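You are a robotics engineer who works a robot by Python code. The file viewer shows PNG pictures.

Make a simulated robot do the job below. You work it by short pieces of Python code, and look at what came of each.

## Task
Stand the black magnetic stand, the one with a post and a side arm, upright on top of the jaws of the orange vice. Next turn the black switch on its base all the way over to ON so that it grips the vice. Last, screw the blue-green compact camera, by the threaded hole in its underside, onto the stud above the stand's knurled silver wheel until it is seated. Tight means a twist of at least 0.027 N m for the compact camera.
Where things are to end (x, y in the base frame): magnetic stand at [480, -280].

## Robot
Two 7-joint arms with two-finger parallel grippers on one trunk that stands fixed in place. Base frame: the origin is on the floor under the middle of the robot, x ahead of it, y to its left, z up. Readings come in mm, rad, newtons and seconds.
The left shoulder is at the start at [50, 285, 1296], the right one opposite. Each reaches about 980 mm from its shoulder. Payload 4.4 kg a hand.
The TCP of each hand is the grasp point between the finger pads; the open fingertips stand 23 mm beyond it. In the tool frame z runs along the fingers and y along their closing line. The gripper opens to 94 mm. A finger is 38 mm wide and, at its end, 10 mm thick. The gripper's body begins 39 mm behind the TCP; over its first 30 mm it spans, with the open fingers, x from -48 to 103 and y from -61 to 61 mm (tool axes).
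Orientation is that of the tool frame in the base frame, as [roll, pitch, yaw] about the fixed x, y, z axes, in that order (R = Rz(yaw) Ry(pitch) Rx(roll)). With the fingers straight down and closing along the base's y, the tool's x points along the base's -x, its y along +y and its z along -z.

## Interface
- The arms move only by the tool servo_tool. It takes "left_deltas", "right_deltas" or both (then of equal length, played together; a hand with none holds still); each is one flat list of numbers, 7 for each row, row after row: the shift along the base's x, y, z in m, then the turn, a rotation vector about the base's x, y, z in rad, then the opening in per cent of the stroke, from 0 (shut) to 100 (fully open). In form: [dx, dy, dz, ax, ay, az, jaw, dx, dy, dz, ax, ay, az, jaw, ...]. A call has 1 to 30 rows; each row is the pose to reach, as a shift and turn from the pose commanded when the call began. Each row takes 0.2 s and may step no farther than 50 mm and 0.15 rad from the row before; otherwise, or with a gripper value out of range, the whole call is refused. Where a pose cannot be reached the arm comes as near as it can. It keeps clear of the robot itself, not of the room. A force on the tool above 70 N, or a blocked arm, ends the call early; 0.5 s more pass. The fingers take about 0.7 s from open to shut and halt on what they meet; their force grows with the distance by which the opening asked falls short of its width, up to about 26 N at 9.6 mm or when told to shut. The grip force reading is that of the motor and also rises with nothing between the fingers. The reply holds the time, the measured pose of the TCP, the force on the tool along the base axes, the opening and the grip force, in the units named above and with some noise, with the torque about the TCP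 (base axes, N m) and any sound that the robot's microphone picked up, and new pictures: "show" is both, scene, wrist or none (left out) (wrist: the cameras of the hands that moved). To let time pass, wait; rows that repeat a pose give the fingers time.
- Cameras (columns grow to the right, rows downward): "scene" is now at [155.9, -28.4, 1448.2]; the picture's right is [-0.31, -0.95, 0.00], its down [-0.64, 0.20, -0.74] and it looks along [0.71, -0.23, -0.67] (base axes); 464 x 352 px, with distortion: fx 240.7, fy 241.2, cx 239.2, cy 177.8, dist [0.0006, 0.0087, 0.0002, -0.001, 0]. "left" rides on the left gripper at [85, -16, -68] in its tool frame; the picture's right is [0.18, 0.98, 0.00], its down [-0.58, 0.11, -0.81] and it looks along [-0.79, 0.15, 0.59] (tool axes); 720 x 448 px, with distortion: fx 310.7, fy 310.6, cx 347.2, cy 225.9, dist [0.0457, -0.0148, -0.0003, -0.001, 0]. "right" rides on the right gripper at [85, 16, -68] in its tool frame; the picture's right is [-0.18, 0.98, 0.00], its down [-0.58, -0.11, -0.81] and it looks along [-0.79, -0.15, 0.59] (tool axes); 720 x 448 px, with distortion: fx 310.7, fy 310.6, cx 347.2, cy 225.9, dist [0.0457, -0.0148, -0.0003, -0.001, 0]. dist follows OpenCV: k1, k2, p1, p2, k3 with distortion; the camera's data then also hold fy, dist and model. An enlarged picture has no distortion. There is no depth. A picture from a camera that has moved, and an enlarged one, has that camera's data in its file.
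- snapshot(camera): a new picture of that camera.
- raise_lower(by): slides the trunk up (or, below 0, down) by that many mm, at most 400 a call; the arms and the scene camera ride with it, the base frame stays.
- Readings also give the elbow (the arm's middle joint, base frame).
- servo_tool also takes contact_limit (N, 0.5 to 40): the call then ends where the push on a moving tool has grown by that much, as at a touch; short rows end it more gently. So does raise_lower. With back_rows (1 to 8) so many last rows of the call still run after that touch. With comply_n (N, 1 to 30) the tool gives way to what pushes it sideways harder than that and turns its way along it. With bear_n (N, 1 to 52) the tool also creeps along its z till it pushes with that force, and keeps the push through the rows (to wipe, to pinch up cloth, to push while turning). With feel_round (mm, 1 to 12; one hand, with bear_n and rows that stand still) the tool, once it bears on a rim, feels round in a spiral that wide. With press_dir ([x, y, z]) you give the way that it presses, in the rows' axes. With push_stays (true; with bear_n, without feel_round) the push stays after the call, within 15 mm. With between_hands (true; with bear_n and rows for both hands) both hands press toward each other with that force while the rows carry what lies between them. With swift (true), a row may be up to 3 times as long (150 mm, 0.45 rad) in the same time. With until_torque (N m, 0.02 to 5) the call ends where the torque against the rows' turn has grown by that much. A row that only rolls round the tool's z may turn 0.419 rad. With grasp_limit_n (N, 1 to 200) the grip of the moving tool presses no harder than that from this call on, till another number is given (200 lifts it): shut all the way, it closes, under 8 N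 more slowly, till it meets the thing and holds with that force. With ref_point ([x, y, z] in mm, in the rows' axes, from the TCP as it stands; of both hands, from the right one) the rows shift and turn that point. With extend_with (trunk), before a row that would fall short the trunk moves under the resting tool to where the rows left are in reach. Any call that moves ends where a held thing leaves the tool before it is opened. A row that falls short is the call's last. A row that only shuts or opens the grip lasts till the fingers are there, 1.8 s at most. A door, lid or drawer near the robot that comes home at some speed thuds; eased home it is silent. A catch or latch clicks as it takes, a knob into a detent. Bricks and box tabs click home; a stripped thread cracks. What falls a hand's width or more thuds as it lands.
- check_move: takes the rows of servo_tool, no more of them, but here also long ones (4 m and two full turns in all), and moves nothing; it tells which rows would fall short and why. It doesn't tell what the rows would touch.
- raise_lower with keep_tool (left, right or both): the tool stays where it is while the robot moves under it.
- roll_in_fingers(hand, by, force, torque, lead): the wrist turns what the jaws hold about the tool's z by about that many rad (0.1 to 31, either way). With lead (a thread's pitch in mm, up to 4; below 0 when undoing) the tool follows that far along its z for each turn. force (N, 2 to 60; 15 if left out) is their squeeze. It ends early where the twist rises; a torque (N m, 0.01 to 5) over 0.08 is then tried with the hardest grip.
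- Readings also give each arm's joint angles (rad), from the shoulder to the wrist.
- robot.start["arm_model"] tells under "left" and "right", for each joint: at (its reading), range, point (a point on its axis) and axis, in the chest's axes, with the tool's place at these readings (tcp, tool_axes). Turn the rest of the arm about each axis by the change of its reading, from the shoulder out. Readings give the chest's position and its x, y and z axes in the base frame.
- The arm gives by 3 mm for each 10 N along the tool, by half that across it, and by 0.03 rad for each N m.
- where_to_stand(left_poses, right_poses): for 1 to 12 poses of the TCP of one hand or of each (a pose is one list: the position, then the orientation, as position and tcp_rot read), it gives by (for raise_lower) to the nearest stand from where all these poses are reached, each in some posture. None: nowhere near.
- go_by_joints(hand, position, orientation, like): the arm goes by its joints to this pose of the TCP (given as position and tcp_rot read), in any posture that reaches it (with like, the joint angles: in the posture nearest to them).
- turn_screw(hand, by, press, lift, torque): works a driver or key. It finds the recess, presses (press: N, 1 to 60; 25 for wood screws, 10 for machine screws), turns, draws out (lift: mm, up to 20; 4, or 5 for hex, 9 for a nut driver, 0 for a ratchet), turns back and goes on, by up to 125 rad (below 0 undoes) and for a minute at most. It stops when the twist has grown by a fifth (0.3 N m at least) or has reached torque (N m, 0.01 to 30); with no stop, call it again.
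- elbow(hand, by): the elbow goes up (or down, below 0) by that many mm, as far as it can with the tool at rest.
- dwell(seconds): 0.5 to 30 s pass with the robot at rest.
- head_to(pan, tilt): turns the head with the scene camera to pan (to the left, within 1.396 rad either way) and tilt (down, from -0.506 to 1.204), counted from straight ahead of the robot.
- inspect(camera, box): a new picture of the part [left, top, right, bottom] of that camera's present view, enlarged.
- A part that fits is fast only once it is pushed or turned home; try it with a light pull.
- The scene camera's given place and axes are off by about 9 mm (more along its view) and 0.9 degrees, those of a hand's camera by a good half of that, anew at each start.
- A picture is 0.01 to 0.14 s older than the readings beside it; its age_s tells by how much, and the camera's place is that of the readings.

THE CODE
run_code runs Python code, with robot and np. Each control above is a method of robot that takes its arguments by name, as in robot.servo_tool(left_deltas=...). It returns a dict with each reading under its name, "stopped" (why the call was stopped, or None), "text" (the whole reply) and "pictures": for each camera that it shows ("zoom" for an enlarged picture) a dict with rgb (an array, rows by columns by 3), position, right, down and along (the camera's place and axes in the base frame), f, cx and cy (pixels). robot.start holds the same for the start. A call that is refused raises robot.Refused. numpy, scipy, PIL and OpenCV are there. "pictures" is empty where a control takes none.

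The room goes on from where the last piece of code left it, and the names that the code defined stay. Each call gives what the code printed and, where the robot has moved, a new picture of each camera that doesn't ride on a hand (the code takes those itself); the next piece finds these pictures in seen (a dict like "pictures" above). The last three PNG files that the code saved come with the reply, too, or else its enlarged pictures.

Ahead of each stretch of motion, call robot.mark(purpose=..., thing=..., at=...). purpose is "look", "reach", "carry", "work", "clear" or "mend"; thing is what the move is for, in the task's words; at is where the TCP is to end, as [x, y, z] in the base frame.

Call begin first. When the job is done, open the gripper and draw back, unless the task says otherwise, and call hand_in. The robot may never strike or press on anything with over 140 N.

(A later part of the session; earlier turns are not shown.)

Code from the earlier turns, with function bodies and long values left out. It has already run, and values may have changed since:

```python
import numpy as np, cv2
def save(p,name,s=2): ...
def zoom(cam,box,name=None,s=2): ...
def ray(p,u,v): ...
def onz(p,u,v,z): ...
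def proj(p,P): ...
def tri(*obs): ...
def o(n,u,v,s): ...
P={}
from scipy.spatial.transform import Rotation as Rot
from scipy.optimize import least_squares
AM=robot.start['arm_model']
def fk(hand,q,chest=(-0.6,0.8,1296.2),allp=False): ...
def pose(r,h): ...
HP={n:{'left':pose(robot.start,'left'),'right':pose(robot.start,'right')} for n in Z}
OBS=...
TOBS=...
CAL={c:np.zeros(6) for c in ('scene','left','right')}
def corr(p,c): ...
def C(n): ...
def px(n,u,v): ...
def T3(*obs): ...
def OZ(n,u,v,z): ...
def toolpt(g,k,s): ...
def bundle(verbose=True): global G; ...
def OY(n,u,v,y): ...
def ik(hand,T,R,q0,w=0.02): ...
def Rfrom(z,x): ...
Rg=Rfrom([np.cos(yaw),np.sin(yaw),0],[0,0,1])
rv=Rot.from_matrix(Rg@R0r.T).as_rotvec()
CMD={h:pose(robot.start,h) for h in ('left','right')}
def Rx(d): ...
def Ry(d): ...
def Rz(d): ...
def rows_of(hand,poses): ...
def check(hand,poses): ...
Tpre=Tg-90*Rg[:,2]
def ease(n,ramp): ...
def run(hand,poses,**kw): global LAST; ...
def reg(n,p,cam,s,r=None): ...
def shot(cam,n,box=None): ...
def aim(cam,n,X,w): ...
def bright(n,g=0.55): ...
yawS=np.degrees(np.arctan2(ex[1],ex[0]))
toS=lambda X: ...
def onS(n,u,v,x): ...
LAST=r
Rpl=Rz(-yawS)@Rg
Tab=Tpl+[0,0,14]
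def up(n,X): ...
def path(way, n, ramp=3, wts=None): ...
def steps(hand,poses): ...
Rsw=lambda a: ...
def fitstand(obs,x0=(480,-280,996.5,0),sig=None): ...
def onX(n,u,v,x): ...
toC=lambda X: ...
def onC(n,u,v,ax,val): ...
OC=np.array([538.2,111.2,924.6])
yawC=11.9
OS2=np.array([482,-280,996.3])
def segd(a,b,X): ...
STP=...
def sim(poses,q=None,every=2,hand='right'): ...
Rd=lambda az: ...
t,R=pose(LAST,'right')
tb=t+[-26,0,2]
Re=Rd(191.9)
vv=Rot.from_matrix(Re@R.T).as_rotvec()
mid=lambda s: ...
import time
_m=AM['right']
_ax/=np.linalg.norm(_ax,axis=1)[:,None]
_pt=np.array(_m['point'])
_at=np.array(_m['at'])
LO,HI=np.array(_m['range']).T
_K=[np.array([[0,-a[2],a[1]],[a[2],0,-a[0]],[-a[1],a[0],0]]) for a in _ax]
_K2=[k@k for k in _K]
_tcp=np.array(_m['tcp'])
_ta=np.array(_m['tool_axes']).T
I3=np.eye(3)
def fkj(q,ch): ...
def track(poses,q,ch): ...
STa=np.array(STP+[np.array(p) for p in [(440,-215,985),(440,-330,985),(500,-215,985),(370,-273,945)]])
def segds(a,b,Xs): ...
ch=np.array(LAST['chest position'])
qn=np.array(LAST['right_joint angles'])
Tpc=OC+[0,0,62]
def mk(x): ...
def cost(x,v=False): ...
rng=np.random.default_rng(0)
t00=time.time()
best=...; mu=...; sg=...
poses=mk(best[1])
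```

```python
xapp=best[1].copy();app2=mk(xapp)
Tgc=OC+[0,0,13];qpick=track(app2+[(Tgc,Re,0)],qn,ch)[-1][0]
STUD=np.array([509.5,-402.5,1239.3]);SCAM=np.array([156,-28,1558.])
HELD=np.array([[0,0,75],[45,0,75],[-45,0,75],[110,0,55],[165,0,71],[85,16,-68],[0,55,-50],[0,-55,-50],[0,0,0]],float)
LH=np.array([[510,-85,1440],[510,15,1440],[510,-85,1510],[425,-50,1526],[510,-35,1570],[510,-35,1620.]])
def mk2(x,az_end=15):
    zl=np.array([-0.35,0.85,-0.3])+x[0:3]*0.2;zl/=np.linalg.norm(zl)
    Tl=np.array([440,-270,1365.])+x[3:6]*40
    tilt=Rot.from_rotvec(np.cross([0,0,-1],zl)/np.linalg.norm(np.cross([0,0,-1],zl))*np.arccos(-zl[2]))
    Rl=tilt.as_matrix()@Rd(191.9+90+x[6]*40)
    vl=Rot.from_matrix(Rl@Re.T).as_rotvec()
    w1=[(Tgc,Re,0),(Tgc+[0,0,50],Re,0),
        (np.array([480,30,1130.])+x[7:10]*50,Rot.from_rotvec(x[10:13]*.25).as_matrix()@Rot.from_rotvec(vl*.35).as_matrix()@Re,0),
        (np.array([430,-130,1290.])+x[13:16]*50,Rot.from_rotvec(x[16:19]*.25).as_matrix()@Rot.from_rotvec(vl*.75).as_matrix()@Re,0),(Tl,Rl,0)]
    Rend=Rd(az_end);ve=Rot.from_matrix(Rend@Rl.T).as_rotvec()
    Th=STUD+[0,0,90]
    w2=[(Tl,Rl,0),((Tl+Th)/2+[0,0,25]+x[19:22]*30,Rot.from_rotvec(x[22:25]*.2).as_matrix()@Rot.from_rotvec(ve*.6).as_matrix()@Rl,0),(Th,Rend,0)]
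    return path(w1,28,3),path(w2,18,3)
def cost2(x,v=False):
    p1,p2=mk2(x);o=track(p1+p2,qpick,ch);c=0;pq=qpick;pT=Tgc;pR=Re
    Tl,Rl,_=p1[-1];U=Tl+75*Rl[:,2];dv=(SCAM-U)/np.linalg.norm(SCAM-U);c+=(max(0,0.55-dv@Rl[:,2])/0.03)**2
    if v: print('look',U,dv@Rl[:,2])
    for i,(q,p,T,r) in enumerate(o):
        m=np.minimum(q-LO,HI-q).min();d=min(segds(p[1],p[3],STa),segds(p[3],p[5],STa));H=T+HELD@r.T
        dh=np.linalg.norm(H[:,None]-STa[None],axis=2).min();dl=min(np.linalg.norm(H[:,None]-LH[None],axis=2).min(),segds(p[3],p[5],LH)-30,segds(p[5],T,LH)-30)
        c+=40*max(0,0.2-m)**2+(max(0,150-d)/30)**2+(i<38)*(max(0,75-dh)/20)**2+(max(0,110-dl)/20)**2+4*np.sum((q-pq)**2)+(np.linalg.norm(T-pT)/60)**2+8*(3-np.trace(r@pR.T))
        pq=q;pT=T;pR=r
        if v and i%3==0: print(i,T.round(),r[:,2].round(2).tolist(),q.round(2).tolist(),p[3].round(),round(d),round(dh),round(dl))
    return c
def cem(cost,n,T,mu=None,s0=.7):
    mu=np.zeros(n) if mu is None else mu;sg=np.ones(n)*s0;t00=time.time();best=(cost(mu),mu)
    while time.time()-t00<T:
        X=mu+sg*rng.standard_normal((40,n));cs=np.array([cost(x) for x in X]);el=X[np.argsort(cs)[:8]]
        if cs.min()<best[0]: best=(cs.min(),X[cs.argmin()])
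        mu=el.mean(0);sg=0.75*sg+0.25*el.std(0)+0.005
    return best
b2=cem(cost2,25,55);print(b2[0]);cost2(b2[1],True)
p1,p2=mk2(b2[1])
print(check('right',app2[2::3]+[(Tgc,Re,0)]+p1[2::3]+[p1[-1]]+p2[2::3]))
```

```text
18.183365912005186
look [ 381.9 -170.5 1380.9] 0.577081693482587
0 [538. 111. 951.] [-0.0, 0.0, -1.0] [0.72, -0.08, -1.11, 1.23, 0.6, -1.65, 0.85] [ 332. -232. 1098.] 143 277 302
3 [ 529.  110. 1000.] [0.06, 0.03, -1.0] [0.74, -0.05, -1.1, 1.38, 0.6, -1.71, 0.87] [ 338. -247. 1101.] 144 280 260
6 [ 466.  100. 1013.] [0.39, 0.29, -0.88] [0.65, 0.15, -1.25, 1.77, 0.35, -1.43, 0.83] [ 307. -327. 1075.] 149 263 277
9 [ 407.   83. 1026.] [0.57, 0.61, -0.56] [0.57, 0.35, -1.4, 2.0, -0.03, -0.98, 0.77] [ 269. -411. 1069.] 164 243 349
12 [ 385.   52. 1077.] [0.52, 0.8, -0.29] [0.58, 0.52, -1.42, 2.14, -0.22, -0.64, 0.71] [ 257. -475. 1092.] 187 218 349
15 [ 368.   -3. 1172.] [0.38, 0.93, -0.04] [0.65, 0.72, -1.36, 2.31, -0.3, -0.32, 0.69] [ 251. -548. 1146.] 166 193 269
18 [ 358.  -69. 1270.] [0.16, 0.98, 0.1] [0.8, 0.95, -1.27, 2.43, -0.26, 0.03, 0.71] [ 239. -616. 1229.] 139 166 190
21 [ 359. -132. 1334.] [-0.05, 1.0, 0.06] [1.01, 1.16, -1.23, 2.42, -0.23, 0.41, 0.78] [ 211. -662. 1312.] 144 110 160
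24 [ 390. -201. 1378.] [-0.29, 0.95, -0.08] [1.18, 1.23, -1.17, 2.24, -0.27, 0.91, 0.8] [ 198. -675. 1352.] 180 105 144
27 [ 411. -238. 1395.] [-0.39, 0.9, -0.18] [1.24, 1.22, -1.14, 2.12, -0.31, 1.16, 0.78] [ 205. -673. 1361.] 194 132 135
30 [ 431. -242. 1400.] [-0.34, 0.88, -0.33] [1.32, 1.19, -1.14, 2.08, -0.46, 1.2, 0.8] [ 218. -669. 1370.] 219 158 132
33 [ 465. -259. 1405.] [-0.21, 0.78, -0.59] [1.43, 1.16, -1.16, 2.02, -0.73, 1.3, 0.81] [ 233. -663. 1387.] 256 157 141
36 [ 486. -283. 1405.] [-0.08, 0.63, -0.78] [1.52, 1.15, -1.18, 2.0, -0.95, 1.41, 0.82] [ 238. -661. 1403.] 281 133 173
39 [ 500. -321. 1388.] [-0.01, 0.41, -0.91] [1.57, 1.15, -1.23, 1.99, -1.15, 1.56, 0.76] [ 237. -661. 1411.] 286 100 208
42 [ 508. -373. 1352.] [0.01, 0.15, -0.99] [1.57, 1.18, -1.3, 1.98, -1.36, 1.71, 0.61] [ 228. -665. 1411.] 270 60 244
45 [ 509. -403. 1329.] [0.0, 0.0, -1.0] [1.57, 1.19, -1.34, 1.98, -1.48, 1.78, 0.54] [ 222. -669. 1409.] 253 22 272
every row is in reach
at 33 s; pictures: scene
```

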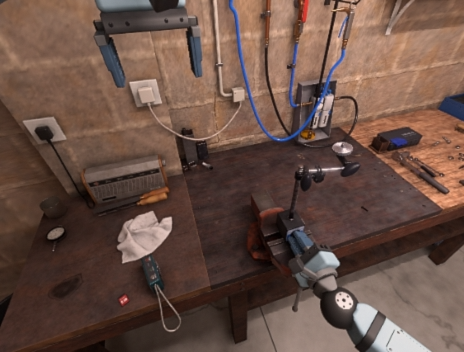

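```python
def cmp(poses,q0,q1,ch_):
    o=track(poses,q0,ch_);q=o[-1][0];print(q.round(2).tolist(),q1,'elbow diff',fkj(np.array(q1),ch_)[2][3]-o[-1][1][3],'min margin',round(min(np.minimum(a[0]-LO,HI-a[0]).min() for a in o),2))
c0=np.array([-0.6,0.8,1296.2])
ta=np.array([716.5,-484.1,1108.8])
cmp([(ta+s*(Tab-ta),Rz(-yawS*s)@Rg,0) for s in ease(16,5)],[0.276,0.637,-0.264,1.567,2.548,0.368,1.251],[-0.26,0.503,-0.328,2.215,2.251,0.579,1.208],ch)
cmp(path([(np.array([478,-280,1084.]),Rpl,35),([442,-280,1083],Rpl,42),([406,-280,1066],Rsw(20),45),([388,-282,1034],Rsw(52),45)],12,3),[-0.276,0.471,-0.312,2.169,2.189,0.529,1.253],[-0.607,0.014,-0.01,2.187,2.084,0.016,1.972],ch)
cmp([(np.array([718.1,-483.4,950.9+50*s]),Rg,0) for s in ease(7,3)],[0.241,0.499,-0.155,1.457,2.363,0.232,1.29],[0.276,0.635,-0.262,1.566,2.543,0.367,1.262],c0)
tA=np.array([399.3,-433.,1315.5]);RA=Rfrom([0,0,-1],[-1,0,0]);vA=rv*(1-2*np.pi/np.linalg.norm(rv))
o=track([(tA+s*(Tpre-tA),Rot.from_rotvec(vA*s).as_matrix()@RA,0) for s in ease(30,5)],robot.start['right_joint angles'],c0)
for a in o[2::3]: print(a[0].round(2).tolist())
# elbow circle at the pick
for sw in np.linspace(-0.3,0.6,7):
    q=qpick.copy()
    for k in range(20):
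        T_,r_,ps,J=fkj(q,ch);n=np.linalg.svd(J)[2][-1];n*=np.sign(n[0]);q=q+n*sw/20
    ps=fkj(q,ch)[2];print(round(sw,2),q.round(2).tolist(),ps[3].round(),round(min(segds(ps[1],ps[3],STa),segds(ps[3],ps[5],STa))))
```

```text
[-0.26, 0.49, -0.32, 2.21, 2.26, 0.57, 1.2] [-0.26, 0.503, -0.328, 2.215, 2.251, 0.579, 1.208] elbow diff [ 0.6 -3.7  1.8] min margin 0.31
[-0.61, 0.02, -0.02, 2.19, 2.06, 0.03, 1.99] [-0.607, 0.014, -0.01, 2.187, 2.084, 0.016, 1.972] elbow diff [ 0.4  1.1 -0.3] min margin 0.26
[0.28, 0.63, -0.26, 1.55, 2.54, 0.36, 1.26] [0.276, 0.635, -0.262, 1.566, 2.543, 0.367, 1.262] elbow diff [-3.1 -1.  -0.3] min margin 0.33
[0.03, 2.06, 0.17, 2.15, 2.15, -1.4, 0.66]
[0.01, 1.94, 0.1, 2.11, 2.18, -1.26, 0.81]
[0.06, 1.77, -0.04, 2.07, 2.19, -1.07, 0.97]
[0.21, 1.69, -0.32, 2.05, 2.27, -0.78, 1.05]
[0.23, 1.63, -0.5, 2.02, 2.48, -0.46, 1.0]
[0.18, 1.51, -0.55, 1.98, 3.07, -0.19, 0.57]
[-0.08, 1.19, -0.23, 1.92, 3.41, -0.02, 0.25]
[-0.08, 0.77, -0.07, 1.84, 3.36, 0.11, 0.21]
[-0.02, 0.41, 0.08, 1.75, 3.27, 0.18, 0.2]
[0.02, 0.28, 0.15, 1.71, 3.22, 0.19, 0.19]
-0.3 [0.61, -0.15, -0.95, 1.2, 0.41, -1.68, 0.73] [ 297. -207. 1074.] 151
-0.15 [0.66, -0.12, -1.03, 1.2, 0.51, -1.65, 0.79] [ 313. -220. 1084.] 144
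0.0 [0.71, -0.09, -1.12, 1.2, 0.6, -1.62, 0.84] [ 329. -230. 1096.] 141
0.15 [0.77, -0.06, -1.2, 1.2, 0.68, -1.58, 0.89] [ 345. -240. 1109.] 140
0.3 [0.83, -0.04, -1.29, 1.2, 0.77, -1.54, 0.94] [ 361. -247. 1125.] 120
0.45 [0.88, -0.03, -1.38, 1.2, 0.86, -1.5, 0.98] [ 376. -253. 1141.] 98
0.6 [0.94, -0.02, -1.46, 1.2, 0.94, -1.45, 1.02] [ 390. -257. 1159.] 77
at 33 s; pictures: none, as the robot has not moved
```

```python
def mkway(x):
    way=[(t,R,22),(tb,R,22)]
    for k,(Tv,s) in enumerate([([385,-215,1075],.25),([410,-120,1130],.6),([480,20,1110],.88)]):
        way.append((np.array(Tv)+x[6*k:6*k+3]*60,Rot.from_rotvec(x[6*k+3:6*k+6]*0.3).as_matrix()@Rz([40,25,8][k])@mid(s*[.6,.85,.95][k]),[40,55,60][k]))
    way.append((Tpc,Re,60));return way
full=path(mkway(xapp),36,3);pred=track(full,qn,ch)
for p in full[:5]: print(p[0],np.degrees(Rot.from_matrix(p[1]@R.T).magnitude()).round(1),round(p[2]))
print(steps('right',full))
robot.mark(purpose='clear',thing='black switch on the stand',at=[float(x) for x in tb])
r=run('right',[(t,R,22)]+full[:3])
shot('right','r10');
robot.mark(purpose='reach',thing='blue-green compact camera',at=[float(x) for x in Tgc])
A=full[3:24];print(check('right',A))
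r=run('right',A)
de=np.array(r['right_elbow'])-pred[23][1][3];print('elbow diff',de)
if r['stopped'] is None and np.linalg.norm(de)<25:
    r=run('right',full[24:]);print('elbow diff',np.array(r['right_elbow'])-pred[-1][1][3])
shot('right','r11');aim('scene','s11_sw',[460,-280,1020],80)
```

```text
[ 412.1 -277.2 1026.1] 0.0 22
[ 397.2 -277.2 1027.2] 0.0 22
[ 388.  -276.6 1030. ] 0.5 22
[ 378.4 -273.1 1036.8] 3.7 24
[ 370.3 -267.  1045.9] 9.1 26
(np.float64(21.5), np.float64(0.133))
time: 34.6
left_position: [510.3, -34.1, 1458.9]
left_tcp_rot: [-3.141, -0.002, -3.139]
left_ft_force: [0.8, -0.4, -0.6]
left_wrist_torque: [0.02, 0.0, 0.01]
left_grip_width: 94.2
left_grip_force: 0.0
left_joint angles: [1.691, 0.154, -1.185, 1.6, 1.712, -1.967, 1.499]
left_elbow: [464.7, 330.4, 1464.3]
right_position: [389.6, -280.4, 1028.2]
right_tcp_rot: [1.572, -0.625, 1.586]
right_ft_force: [-0.1, -0.2, 0.4]
right_wrist_torque: [0.03, -0.03, 0.03]
right_grip_width: 21.4
right_grip_force: 0.0
right_joint angles: [-0.538, 0.442, -0.286, 2.173, 1.681, 0.456, 0.733]
right_elbow: [-130.4, -458.5, 1068.4]
right joints allow a turn about the tool's z of: [3.665, -3.84]
trunk travel left (down, up): [-485.0, 78.0]
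chest position: [-0.8, -1.0, 1406.5]
chest axes: [[1.0, 0.0, -0.0001], [0.0, 1.0, 0.0002], [0.0001, -0.0002, 1.0]]
head pan, tilt: [-0.311, 0.735]
err [ 1.6 -3.8 -1.8] [-0.1 -0.1 -0.1]
every row is in reach
time: 39.5
left_position: [510.0, -34.3, 1459.1]
left_tcp_rot: [-3.141, -0.002, -3.139]
left_ft_force: [-0.2, 0.8, 0.1]
left_wrist_torque: [0.01, 0.0, 0.01]
left_grip_width: 94.2
left_grip_force: 0.1
left_joint angles: [1.691, 0.154, -1.185, 1.6, 1.712, -1.969, 1.499]
left_elbow: [464.7, 330.4, 1464.3]
right_position: [407.6, -3.3, 1043.7]
right_tcp_rot: [2.344, 0.217, 3.113]
right_ft_force: [-0.1, 0.9, -0.3]
right_wrist_torque: [0.01, 0.0, -0.01]
right_grip_width: 54.9
right_grip_force: 0.0
right_joint angles: [0.264, 0.393, -0.836, 2.089, 0.759, -1.157, 0.925]
right_elbow: [163.9, -430.3, 1028.7]
right joints allow a turn about the tool's z of: [1.571, -6.283]
trunk travel left (down, up): [-485.0, 78.0]
chest position: [-1.2, -1.2, 1406.5]
chest axes: [[1.0, 0.0, 0.0003], [0.0, 1.0, 0.0004], [-0.0003, -0.0004, 1.0]]
head pan, tilt: [-0.311, 0.735]
err [ 0.8 -1.7 -0.3] [-0.  -0.2 -0.1]
elbow diff [ 7.1 -8.3  6.7]
time: 42.3
left_position: [510.3, -33.8, 1459.0]
left_tcp_rot: [-3.141, -0.002, -3.139]
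left_ft_force: [0.4, 0.1, 0.0]
left_wrist_torque: [-0.02, -0.02, 0.0]
left_grip_width: 94.2
left_grip_force: 0.0
left_joint angles: [1.691, 0.154, -1.185, 1.6, 1.712, -1.969, 1.499]
left_elbow: [464.7, 330.4, 1464.3]
right_position: [538.6, 109.9, 988.0]
right_tcp_rot: [3.137, 0.004, -2.935]
right_ft_force: [-0.2, 0.1, -0.3]
right_wrist_torque: [-0.01, -0.02, 0.0]
right_grip_width: 56.0
right_grip_force: 0.0
right_joint angles: [0.756, -0.068, -1.107, 1.299, 0.642, -1.709, 0.883]
right_elbow: [342.0, -237.8, 1107.5]
right joints allow a turn about the tool's z of: [1.571, -4.189]
trunk travel left (down, up): [-485.0, 78.0]
chest position: [-0.9, -0.7, 1406.5]
chest axes: [[1.0, 0.0, 0.0], [0.0, 1.0, 0.0], [0.0, 0.0, 1.0]]
head pan, tilt: [-0.311, 0.735]
err [ 0.4 -1.3  1.4] [ 0.3 -0.2 -0.1]
elbow diff [ 2.  -3.8  2.4]
at 42 s; pictures: scene, r10.png, r11.png, s11_sw.png
```

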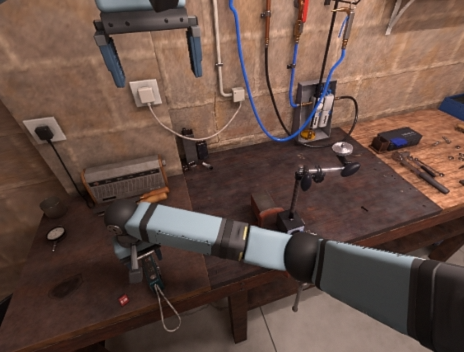

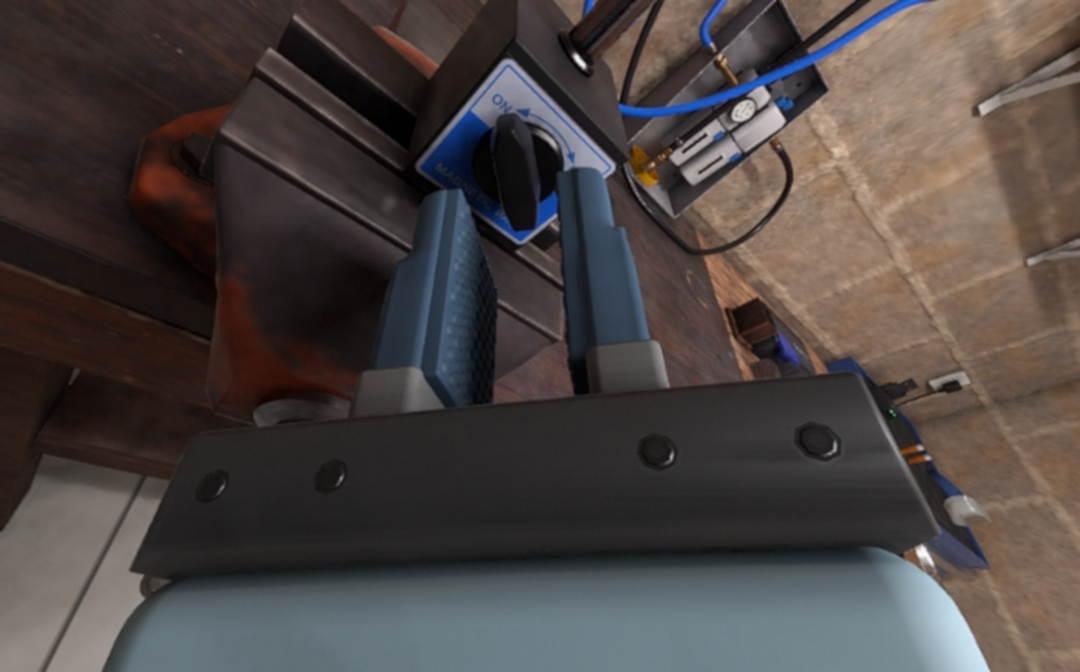

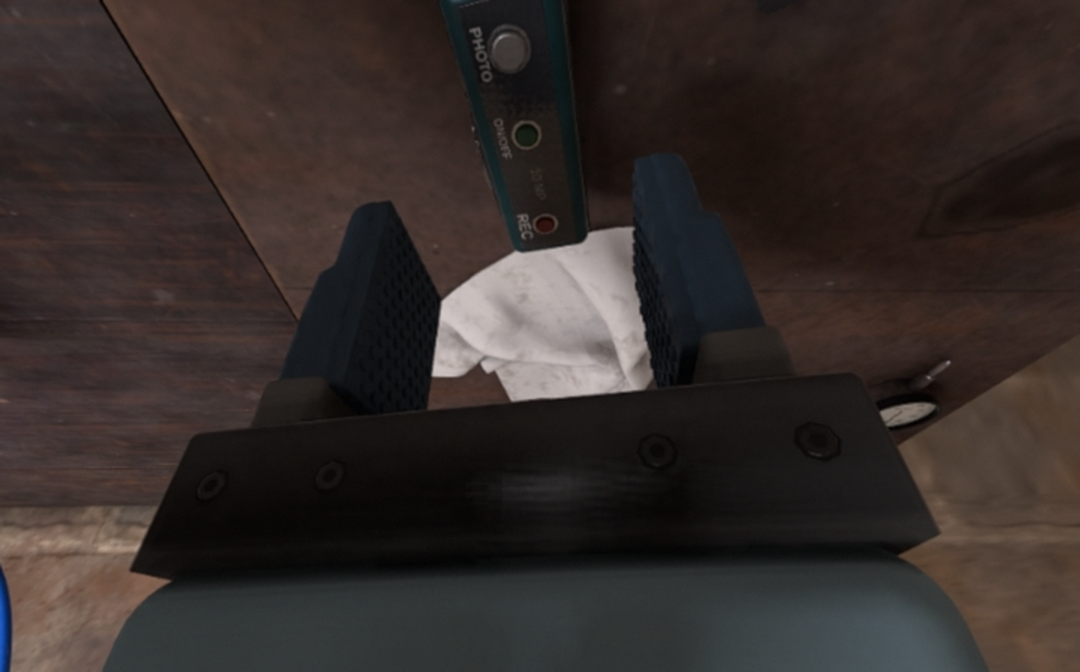

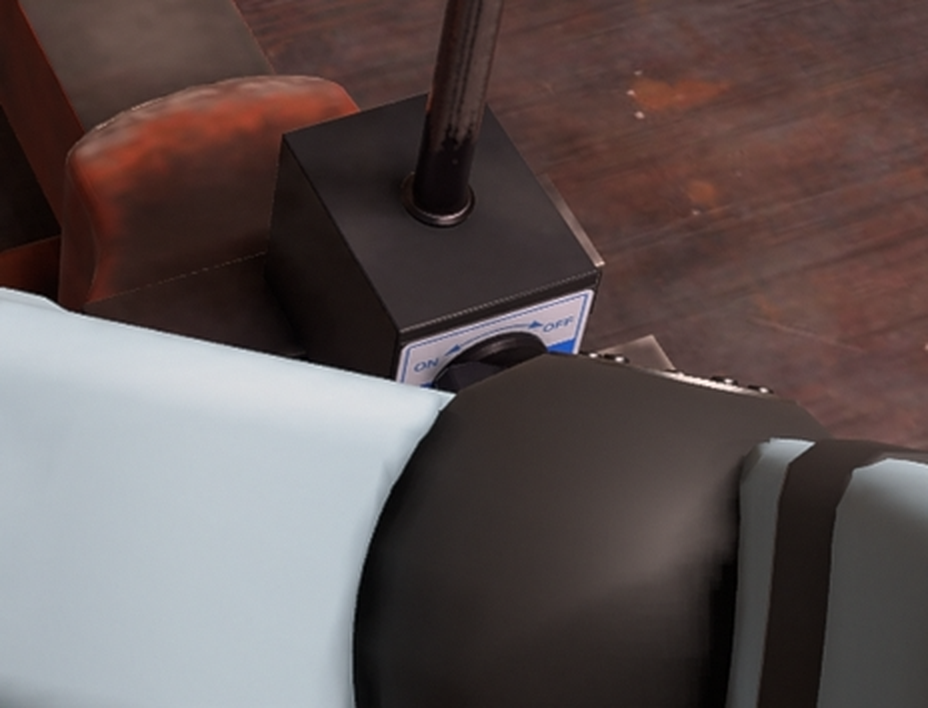

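```python
shot('right','r11z',[210,0,490,175]);bright('r11z',.6)
aim('scene','s11c',[538,111,935],80);bright('s11c',.65)
```

```text
at 42 s; pictures: r11z.png, s11c.png
```

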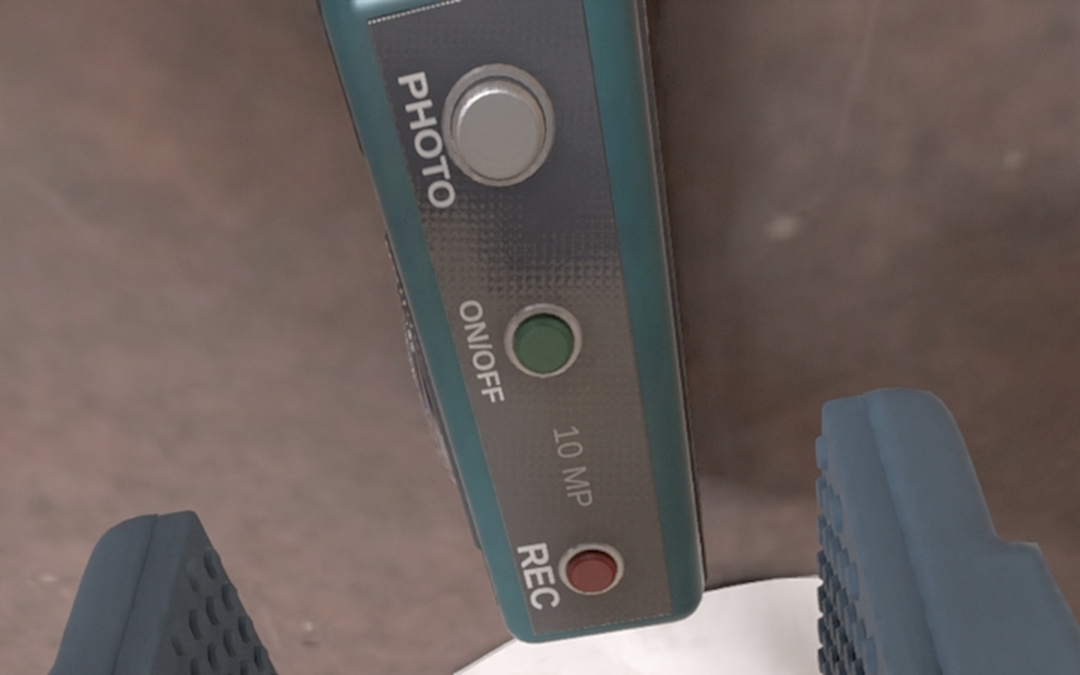

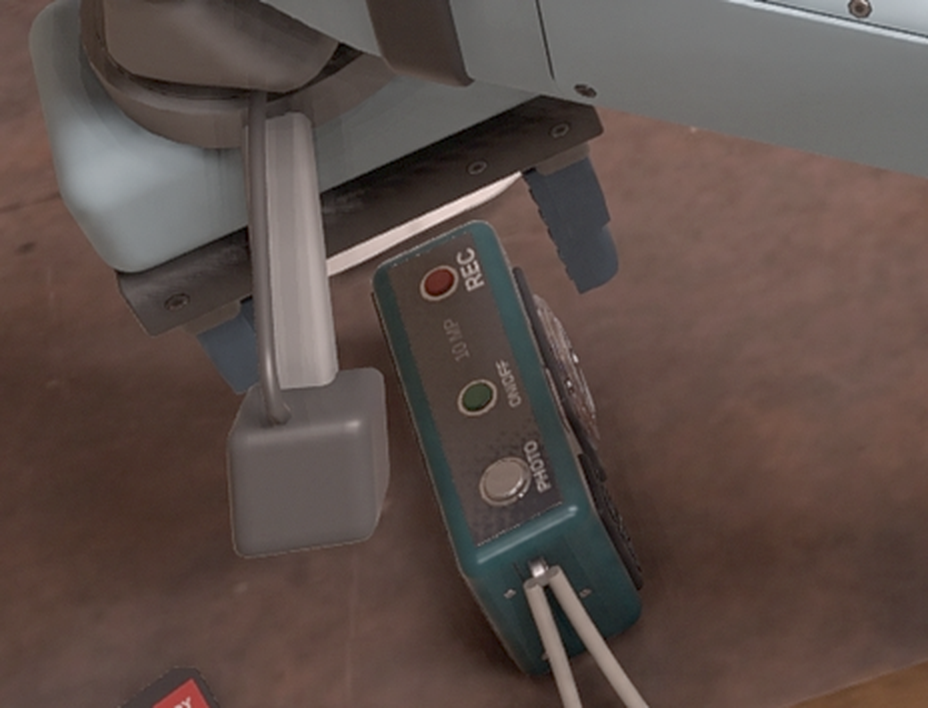

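```python
OBS['rec']+=[('r11z',593,574),('s11c',438,282)];OBS['onoff']+=[('r11z',545,346),('s11c',477,396)];OBS['photo']+=[('r11z',501,133),('s11c',505,479)]
OBS['labNR']+=[('r11z',368,21)];OBS['labFR']+=[('r11z',534,635)];OBS['labFL']=[('s_cam',296,134),('l_cloth',664,86),('r11z',671,614)]
TOBS+=[('s11c','right','s2',1,176,302),('s11c','right','s1',-1,477,168),('s11c','right','s2',-1,560,130)]
bundle(False)
for k in ['rec','onoff','photo','labNL','labNR','labFR','labFL']: print(k,P[k],toC(P[k]))
print({c:(CAL[c][:3].round(1).tolist(),np.degrees(CAL[c][3:]).round(2).tolist()) for c in CAL})
t,R=pose(LAST,'right')
for zt_ in (923.5,924.5,925.5):
    E=[OZ('r11z',*uv,zt_) for uv in [(368,21),(534,635),(671,614),(581,0)]];print(zt_,[R.T@(e-t) for e in E])
print([ (k,up('s11c',t+R@toolpt(G,k,s))) for k,s in(('s2',1),('s1',-1),('s2',-1))])
print(T3(('r4_cam',426,139),('s_cam',443,140),('s9_cam',476,156))[0],T3(('r4_cam',360,305),('s9_cam',531,307))[0])
```

```text
rec [567.5 119.  923.4] [30.3  1.6 -1.2]
onoff [533.5 111.5 923.3] [-4.6  1.3 -1.3]
photo [509.7 106.3 923.7] [-28.9   1.   -0.9]
labNL [496.  113.5 922.8] [-40.8  11.   -1.8]
labNR [500.3  93.4 921.9] [-40.7  -9.6  -2.7]
labFR [580.2 110.6 922.2] [41.  -9.3 -2.4]
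labFL [575.3 130.6 923.3] [40.3 11.3 -1.3]
{'scene': ([12.2, 8.3, -10.8], [0.07, -0.6, 1.14]), 'left': ([0.2, 0.8, 4.0], [0.38, 0.31, -0.24]), 'right': ([0.4, 4.5, 0.1], [0.09, -0.6, 0.3])}
923.5 [array([42. , -8.2, 64.3]), array([-39.2,  -7.8,  64.6]), array([-39.2,  12.7,  64.7]), array([39.7, 12.3, 64.4])]
924.5 [array([42.3, -8.1, 63.3]), array([-38.3,  -7.7,  63.6]), array([-38.3,  12.7,  63.7]), array([40. , 12.3, 63.4])]
925.5 [array([42.7, -7.9, 62.3]), array([-37.4,  -7.5,  62.6]), array([-37.4,  12.8,  62.7]), array([40.3, 12.3, 62.4])]
[('s2', array([176.1, 296.9])), ('s1', array([474.9, 161.8])), ('s2', array([557.9, 124.3]))]
[573.9 102.1 910.2] [533.3  92.9 910.7]
at 42 s; pictures: none, as the robot has not moved
```

```python
OC=(P['labNL']+P['labNR']+P['labFR']+P['labFL'])/4;print(OC)
CMD['right']=(t,R)
Re=Rd(191.9)
Tgc=np.array([OC[0],OC[1],935.8])
robot.mark(purpose='reach',thing='blue-green compact camera',at=[float(x) for x in Tgc])
poses=path([(t,R,60),(Tgc+[0,0,20],Re,48),(Tgc,Re,44)],6,2)
r=run('right',poses)
print(pose(r,'right')[0]-Tgc)
aim('right','r12',pose(r,'right')[0]+[0,0,-15],300);bright('r12',.6);aim('scene','s12c',[538,111,925],70);bright('s12c',.65)
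```

```text
[538.  112.  922.5]
time: 44.2
left_position: [510.3, -33.9, 1458.9]
left_tcp_rot: [-3.141, -0.002, -3.139]
left_ft_force: [-0.3, -0.8, 0.6]
left_wrist_torque: [-0.03, 0.03, 0.01]
left_grip_width: 94.2
left_grip_force: 0.1
left_joint angles: [1.691, 0.154, -1.185, 1.6, 1.712, -1.969, 1.499]
left_elbow: [464.7, 330.4, 1464.3]
right_position: [538.9, 112.0, 932.8]
right_tcp_rot: [-3.141, -0.005, -2.928]
right_ft_force: [-0.4, 0.9, 0.3]
right_wrist_torque: [-0.03, -0.01, 0.04]
right_grip_width: 41.2
right_grip_force: 0.0
right_joint angles: [0.723, -0.087, -1.133, 1.185, 0.609, -1.609, 0.841]
right_elbow: [331.1, -227.6, 1099.6]
right joints allow a turn about the tool's z of: [1.571, -4.014]
trunk travel left (down, up): [-485.0, 78.0]
chest position: [-0.9, -0.8, 1406.5]
chest axes: [[1.0, 0.0, 0.0], [0.0, 1.0, 0.0], [0.0, 0.0, 1.0]]
head pan, tilt: [-0.311, 0.735]
err [ 0.9 -0.  -3. ] [-0.1  0.3  0.3]
[ 0.9 -0.  -3. ]
at 44 s; pictures: scene, r12.png, s12c.png
```

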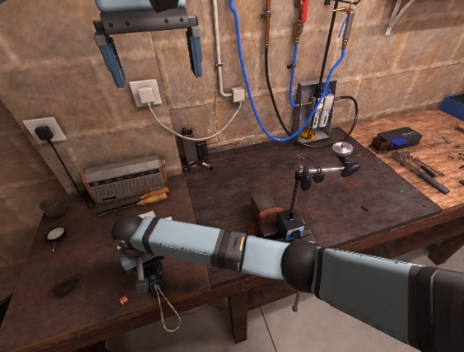

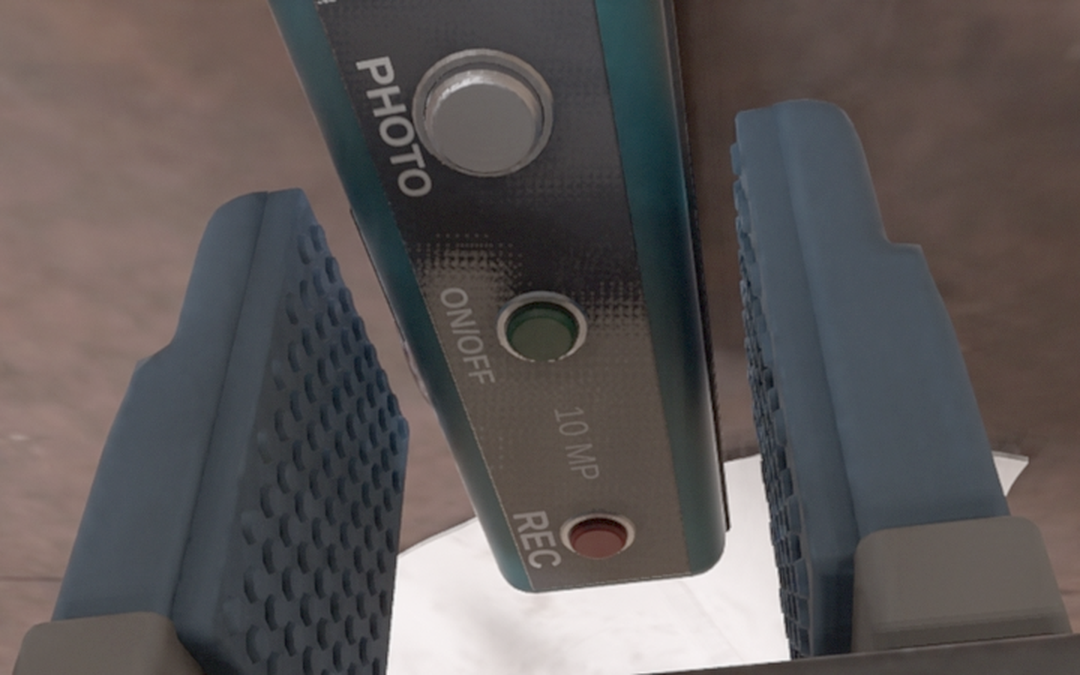

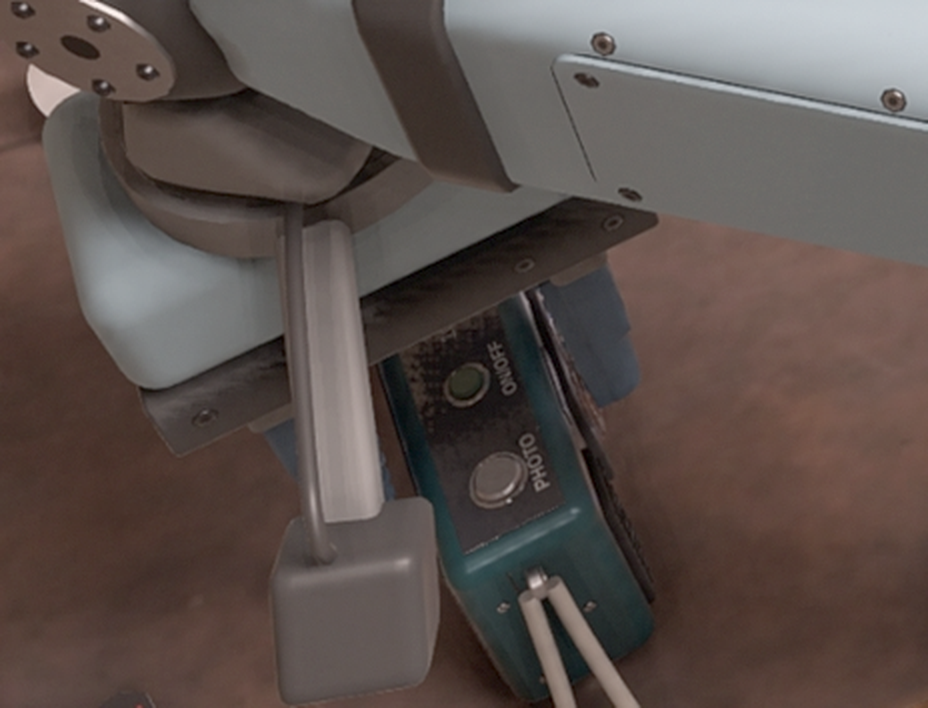

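```python
CM=dict(rec=[30.2,0.2,1.0],onoff=[-4.6,0.2,1.0],photo=[-28.9,0.1,1.3],labFR=[40.7,-10.15,0],labFL=[40.7,10.15,0],labNR=[-40.7,-10.15,0],labNL=[-40.7,10.15,0])
Rct0=np.diag([-1.,1,-1])  # camera frame in tool frame (tool x = -ex)
def fitcam(n,obs,flip=False,free=False):
    t,R=HP[n]['right'];c=C(n);R0_=Rz(180)@Rct0 if flip else Rct0
    def f(x):
        Rc=Rot.from_rotvec(x[3:]).as_matrix()@R0_;r=[]
        for k,(u,v) in obs.items():
            X=t+R@(x[:3]+Rc@np.array(CM[k]));r+=list((proj(c,X)-px(n,u,v))*np.linalg.norm(X-c['position'])/c['f']/0.15)
        return np.array(r+list(x[3:5]/(0.05 if free else 0.005)))
    s=least_squares(f,np.array([0,0,15,0,0,0.]));print(n,'top centre in tool',s.x[:3],'rot',np.degrees(s.x[3:]),'res',(np.abs(s.fun).max()*.15).round(2),'world',t+R@s.x[:3]);return s.x
fitcam('r11z',dict(rec=(593,574),onoff=(545,346),photo=(501,133),labNR=(368,21),labFR=(534,635),labFL=(671,614)))
x12=fitcam('r12',dict(rec=(598,541),onoff=(543,335),photo=(484,124),labNR=(317,5),labFR=(533,590),labFL=(692,573)))
t,R=pose(LAST,'right')
print([ (k,up('s12c',t+R@toolpt(G,k,s))) for k,s in(('s2',1),('s1',-1),('s2',-1))],[(204,417),(524,265),(613,223)])
print([(k,up('s12c',P[k])) for k in('onoff','photo')],(466,383),(497,479))
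print('tip',up('s12c',t+R@[18.3,-21.2,22.5]),up('s12c',t+R@[18.3,-30.6,22.5]))
for k in ('onoff','photo'): pass
X,e=T3(('r12',543,335),('s12c',466,383));print(X,R.T@(X-t),e)
X,e=T3(('r12',484,124),('s12c',497,479));print(X,R.T@(X-t),e)
```

```text
r11z top centre in tool [ 1.3  2.2 64.9] rot [ 0.1  0.1 -0.4] res 0.23 world [537.1 112.2 923.1]
r12 top centre in tool [1.  1.3 9.8] rot [ 0.  -0.2 -0.2] res 0.45 world [537.6 113.1 923. ]
[('s2', array([208.8, 419.5])), ('s1', array([526.3, 266.3])), ('s2', array([614.7, 223.7]))] [(204, 417), (524, 265), (613, 223)]
[('onoff', array([466.1, 382.5])), ('photo', array([497.5, 477.7]))] (466, 383) (497, 479)
tip [601.  411.5] [644.1 389.8]
[534.2 112.  922.3] [ 4.5  1.  10.5] [0.3, 0.3]
[510.6 106.8 922.1] [28.7  0.9 10.8] [0.1, 0.1]
at 44 s; pictures: none, as the robot has not moved
```

```python
CMD['right']=(t,Re)
T1=t+R@[0.7,1.0,-2.6]
r=run('right',[(T1,Re,41),(T1,Re,38),(T1,Re,0),(T1,Re,0)],grasp_limit_n=22)
aim('right','r13',pose(r,'right')[0]+[0,0,-15],300);bright('r13',.6);aim('scene','s13c',[538,111,925],70);bright('s13c',.65)
```

```text
time: 45.5
left_position: [510.3, -33.9, 1458.9]
left_tcp_rot: [-3.141, -0.002, -3.139]
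left_ft_force: [0.9, 0.0, 0.2]
left_mean force: [0.42, 0.15, -0.09]
left_wrist_torque: [-0.02, 0.0, -0.01]
left_grip_width: 94.2
left_grip_force: 0.0
left_joint angles: [1.691, 0.154, -1.185, 1.6, 1.712, -1.969, 1.499]
left_elbow: [464.7, 330.4, 1464.3]
right_position: [537.3, 112.9, 936.0]
right_tcp_rot: [3.141, -0.004, -2.928]
right_ft_force: [0.2, -0.7, -0.4]
right_mean force: [0.42, 0.16, -0.04]
right_wrist_torque: [0.04, 0.01, 0.03]
right_grip_width: 30.7
right_grip_force: 20.3
right_joint angles: [0.723, -0.089, -1.131, 1.189, 0.611, -1.613, 0.843]
right_elbow: [332.4, -232.0, 1100.3]
right joints allow a turn about the tool's z of: [1.571, -4.014]
trunk travel left (down, up): [-485.0, 78.0]
chest position: [-0.9, -0.8, 1406.5]
chest axes: [[1.0, 0.0, 0.0], [0.0, 1.0, 0.0], [0.0, 0.0, 1.0]]
head pan, tilt: [-0.311, 0.735]
err [-0.7  0.1  0.6] [-0.   0.2  0.3]
at 46 s; pictures: scene, r13.png, s13c.png
```

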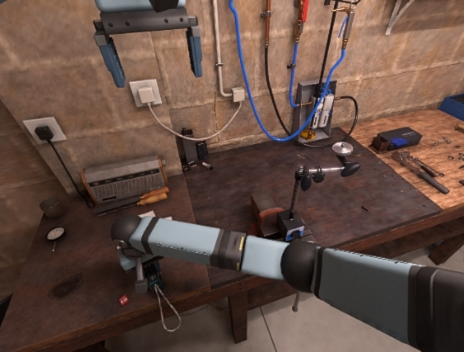

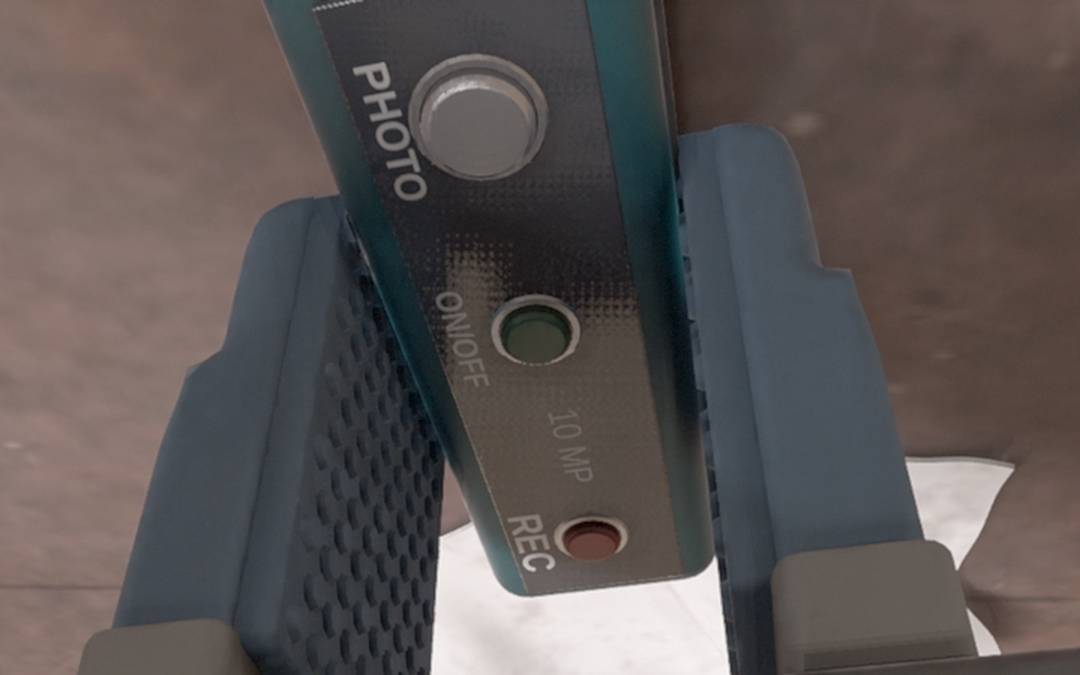

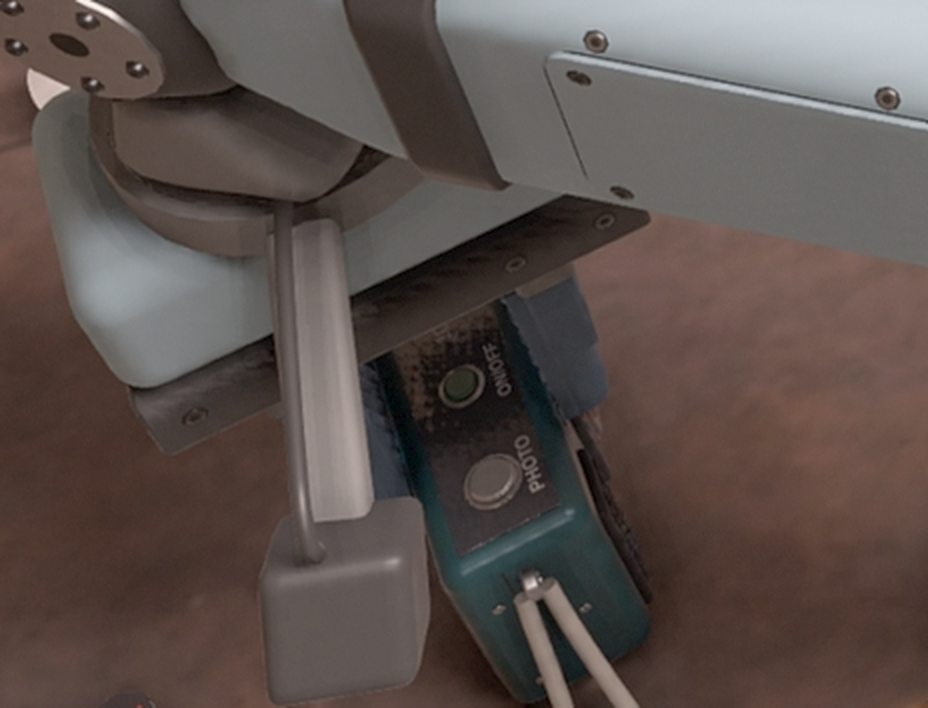

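```python
from scipy.interpolate import PchipInterpolator as PI
x13=fitcam('r13',dict(rec=(591,541),onoff=(536,338),photo=(478,128),labNR=(314,11),labFR=(525,596),labFL=(683,578)),free=True)
def st2pose(s,j=0): return (s[:3].copy(),Rot.from_rotvec([np.radians(s[3]),np.radians(s[4]),0]).as_matrix()@Rd(s[5]),j)
def spath(S,n,ramp):
    S=np.array(S,float);d=np.sqrt((np.diff(S[:,:3],axis=0)**2).sum(1)+(np.diff(S[:,3:],axis=0)**2).sum(1)*4.5**2)
    f=PI(np.concatenate([[0],np.cumsum(d)])/d.sum(),S);return [st2pose(f(min(s,1))) for s in ease(n,ramp)]
t,R=pose(LAST,'right');qpick=np.array(LAST['right_joint angles']);ch=np.array(LAST['chest position']);Tgc=t.copy()
def mk3(x):
    sc=np.array([45,45,45,15,15,35.])
    s0=np.r_[Tgc,0,0,191.9];s1=np.r_[Tgc+[0,0,45],0,0,191.9]
    s2=np.array([420,60,1070,35,-10,205.])+x[0:6]*sc
    s3=np.array([375,-80,1270,65,5,235.])+x[6:12]*sc
    sl=np.array([415,-240,1390,72,28,280.])+x[12:18]*sc
    s4=np.array([485,-310,1385,30,10,335.])+x[18:24]*sc
    se=np.r_[STUD+[0,0,90],0,0,385+x[24]*35]
    return spath([s0,s1,s2,s3,sl],28,3),spath([sl,s4,se],18,3),(s0,s1,s2,s3,sl,s4,se)
def cost3(x,v=False):
    p1,p2,_=mk3(x);o=track(p1+p2,qpick,ch);c=0;pq=qpick;pT=Tgc;pR=Re
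    Tl,Rl,_=p1[-1];U=Tl+75*Rl[:,2];dv=(SCAM-U)/np.linalg.norm(SCAM-U);c+=(max(0,0.55-dv@Rl[:,2])/0.03)**2
    c+=(max(0,o[-1][0][6]+2.6)/0.25)**2
    if v: print('look',U,dv@Rl[:,2])
    for i,(q,p,T,r) in enumerate(o):
        m=np.minimum(q-LO,HI-q)[:6].min();d=min(segds(p[1],p[3],STa),segds(p[3],p[5],STa));H=T+HELD@r.T
        dh=np.linalg.norm(H[:,None]-STa[None],axis=2).min();dl=min(np.linalg.norm(H[:,None]-LH[None],axis=2).min(),segds(p[3],p[5],LH)-30,segds(p[5],T,LH)-30)
        c+=60*max(0,0.2-m)**2+(max(0,145-d)/20)**2+(i<38)*(max(0,75-dh)/20)**2+(max(0,110-dl)/20)**2+4*np.sum((q-pq)**2)+(np.linalg.norm(T-pT)/60)**2+8*(3-np.trace(r@pR.T))+(max(0,300-H[:,0].min())/30)**2
        pq=q;pT=T;pR=r
        if v and i%3==0: print(i,T.round(),r[:,2].round(2).tolist(),q.round(2).tolist(),p[3].round(),round(d),round(dh),round(dl))
    return c
b3=cem(cost3,25,70,s0=.6);print(b3[0]);cost3(b3[1],True)
p1,p2,SS=mk3(b3[1]);print(np.array(SS))
CMD['right']=(t,Re)
print(steps('right',p1+p2),check('right',p1[1::2]+p2[1::2]))
```

```text
r13 top centre in tool [-2.4 -0.2 13.2] rot [ 0.8 -0.9 -0.1] res 0.49 world [539.6 113.2 922.8]
19.69489891847494
look [ 383.4 -177.2 1437. ] 0.5691387553621845
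0 [537. 113. 948.] [-0.0, 0.0, -1.0] [0.73, -0.09, -1.13, 1.21, 0.61, -1.63, 0.86] [ 333. -231. 1101.] 144 279 303
3 [ 524.  108. 1009.] [0.04, 0.04, -1.0] [0.74, -0.04, -1.1, 1.4, 0.63, -1.72, 0.88] [ 339. -251. 1104.] 141 280 251
6 [ 447.   75. 1044.] [0.26, 0.29, -0.92] [0.64, 0.18, -1.18, 1.87, 0.51, -1.55, 0.82] [ 305. -342. 1078.] 152 250 238
9 [ 380.   30. 1076.] [0.42, 0.53, -0.74] [0.59, 0.42, -1.28, 2.2, 0.32, -1.27, 0.67] [ 271. -438. 1083.] 175 225 285
12 [ 379.  -12. 1129.] [0.35, 0.67, -0.65] [0.7, 0.6, -1.26, 2.33, 0.52, -1.06, 0.44] [ 283. -508. 1137.] 149 175 251
15 [ 385.  -61. 1195.] [0.15, 0.79, -0.6] [0.92, 0.81, -1.25, 2.37, 1.07, -0.83, 0.03] [ 293. -578. 1227.] 128 129 204
18 [ 392. -111. 1266.] [-0.05, 0.83, -0.56] [1.08, 0.97, -1.18, 2.34, 1.73, -0.82, -0.54] [ 276. -621. 1292.] 154 95 165
21 [ 401. -160. 1342.] [-0.21, 0.83, -0.52] [1.13, 1.03, -1.01, 2.26, 2.17, -1.05, -0.93] [ 261. -638. 1319.] 196 100 127
24 [ 411. -211. 1425.] [-0.37, 0.81, -0.46] [1.19, 1.04, -0.86, 2.12, 2.48, -1.31, -1.14] [ 262. -641. 1335.] 240 87 131
27 [ 417. -237. 1468.] [-0.45, 0.79, -0.42] [1.23, 1.03, -0.8, 2.04, 2.61, -1.43, -1.2] [ 269. -639. 1342.] 260 100 141
30 [ 439. -244. 1465.] [-0.28, 0.71, -0.64] [1.33, 1.02, -0.84, 2.02, 2.37, -1.51, -1.2] [ 279. -635. 1364.] 283 92 141
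33 [ 478. -265. 1451.] [0.05, 0.48, -0.88] [1.44, 1.01, -0.9, 2.04, 1.97, -1.63, -1.31] [ 286. -633. 1388.] 301 157 140
36 [ 501. -293. 1429.] [0.23, 0.26, -0.94] [1.47, 1.03, -0.96, 2.07, 1.71, -1.7, -1.48] [ 279. -638. 1394.] 301 140 178
39 [ 507. -328. 1400.] [0.23, 0.12, -0.96] [1.45, 1.08, -1.01, 2.08, 1.61, -1.76, -1.72] [ 262. -648. 1390.] 292 101 201
42 [ 509. -375. 1355.] [0.12, 0.02, -0.99] [1.39, 1.14, -1.07, 2.04, 1.58, -1.81, -2.18] [ 238. -661. 1382.] 268 57 239
45 [ 509. -402. 1329.] [0.0, -0.0, -1.0] [1.36, 1.17, -1.1, 1.98, 1.61, -1.86, -2.46] [ 229. -665. 1377.] 248 22 270
[[ 537.3  112.9  936.     0.     0.   191.9]
 [ 537.3  112.9  981.     0.     0.   191.9]
 [ 376.8   20.2 1087.3   36.3  -26.9  231.4]
 [ 391.9 -106.8 1260.3   56.     2.3  277.6]
 [ 416.8 -236.7 1468.1   57.1   32.1  314.8]
 [ 504.7 -305.  1419.6   11.8  -14.4  327.8]
 [ 509.5 -402.5 1329.3    0.     0.   366.8]]
(np.float64(33.7), np.float64(0.182)) every row is in reach
at 46 s; pictures: scene
```

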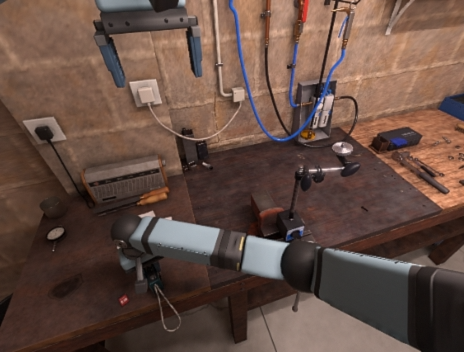

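```python
p1=spath(SS[:5],35,3);print(steps('right',p1));pred=track(p1,qpick,ch)
robot.mark(purpose='carry',thing='blue-green compact camera',at=[509.5,-402.5,1315])
r=run('right',p1[:5])
aim('right','r14',pose(r,'right')[0]+[0,0,-15],300);bright('r14',.6)
de=np.array(r['right_elbow'])-pred[4][1][3];print('elbow diff',de)
if r['stopped'] is None and abs(r['right_grip_width']-30.7)<1.5 and np.linalg.norm(de)<15:
    r=run('right',p1[5:]);print('elbow diff',np.array(r['right_elbow'])-pred[-1][1][3])
    t,R=pose(r,'right')
    aim('scene','s15',t+R@[0,0,60],130);bright('s15',.7)
    aim('right','r15',t+R@[0,0,15],300);bright('r15',.7)
```

```text
(np.float64(26.5), np.float64(0.134))
time: 47.0
left_position: [510.4, -34.0, 1459.0]
left_tcp_rot: [-3.141, -0.002, -3.139]
left_ft_force: [1.0, 0.4, 0.9]
left_wrist_torque: [0.04, 0.0, 0.01]
left_grip_width: 94.2
left_grip_force: 0.1
left_joint angles: [1.691, 0.154, -1.185, 1.599, 1.712, -1.969, 1.499]
left_elbow: [464.7, 330.4, 1464.3]
right_position: [520.0, 106.0, 1012.4]
right_tcp_rot: [3.103, 0.055, -2.883]
right_ft_force: [-0.3, 0.4, -1.5]
right_wrist_torque: [0.02, 0.02, 0.02]
right_grip_width: 30.7
right_grip_force: 20.4
right_joint angles: [0.744, -0.026, -1.108, 1.435, 0.639, -1.724, 0.887]
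right_elbow: [340.5, -254.6, 1103.0]
right joints allow a turn about the tool's z of: [1.571, -4.189]
trunk travel left (down, up): [-485.0, 78.0]
chest position: [-0.8, -0.9, 1406.1]
chest axes: [[1.0, 0.0, 0.0], [0.0, 1.0, 0.0001], [0.0, -0.0001, 1.0]]
head pan, tilt: [-0.311, 0.735]
err [ 0.1 -0.5  0. ] [-0.1  0.4  0.1]
elbow diff [2.5 1.2 0.5]
time: 54.7
left_position: [510.3, -34.1, 1458.8]
left_tcp_rot: [-3.141, -0.002, -3.139]
left_ft_force: [0.4, 0.3, 0.1]
left_wrist_torque: [0.03, -0.02, 0.03]
left_grip_width: 94.2
left_grip_force: 0.0
left_joint angles: [1.689, 0.154, -1.185, 1.6, 1.71, -1.967, 1.499]
left_elbow: [463.5, 329.0, 1464.4]
right_position: [415.5, -239.4, 1468.8]
right_tcp_rot: [-2.613, 1.061, -0.473]
right_ft_force: [0.2, -0.6, -0.8]
right_wrist_torque: [-0.07, 0.01, 0.0]
right_grip_width: 30.8
right_grip_force: 21.2
right_joint angles: [1.199, 1.026, -0.757, 2.04, 2.59, -1.445, -1.187]
right_elbow: [268.1, -637.8, 1337.0]
right joints allow a turn about the tool's z of: [4.363, -2.269]
trunk travel left (down, up): [-485.0, 78.0]
chest position: [1.0, 0.3, 1405.5]
chest axes: [[1.0, 0.0, 0.0], [0.0, 1.0, 0.0001], [0.0, -0.0001, 1.0]]
head pan, tilt: [-0.311, 0.735]
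err [-1.3 -2.7  0.7] [-0.2 -0.4 -0.1]
elbow diff [-1.8 -0.4 -2.7]
at 55 s; pictures: scene, r14.png, s15.png, r15.png
```

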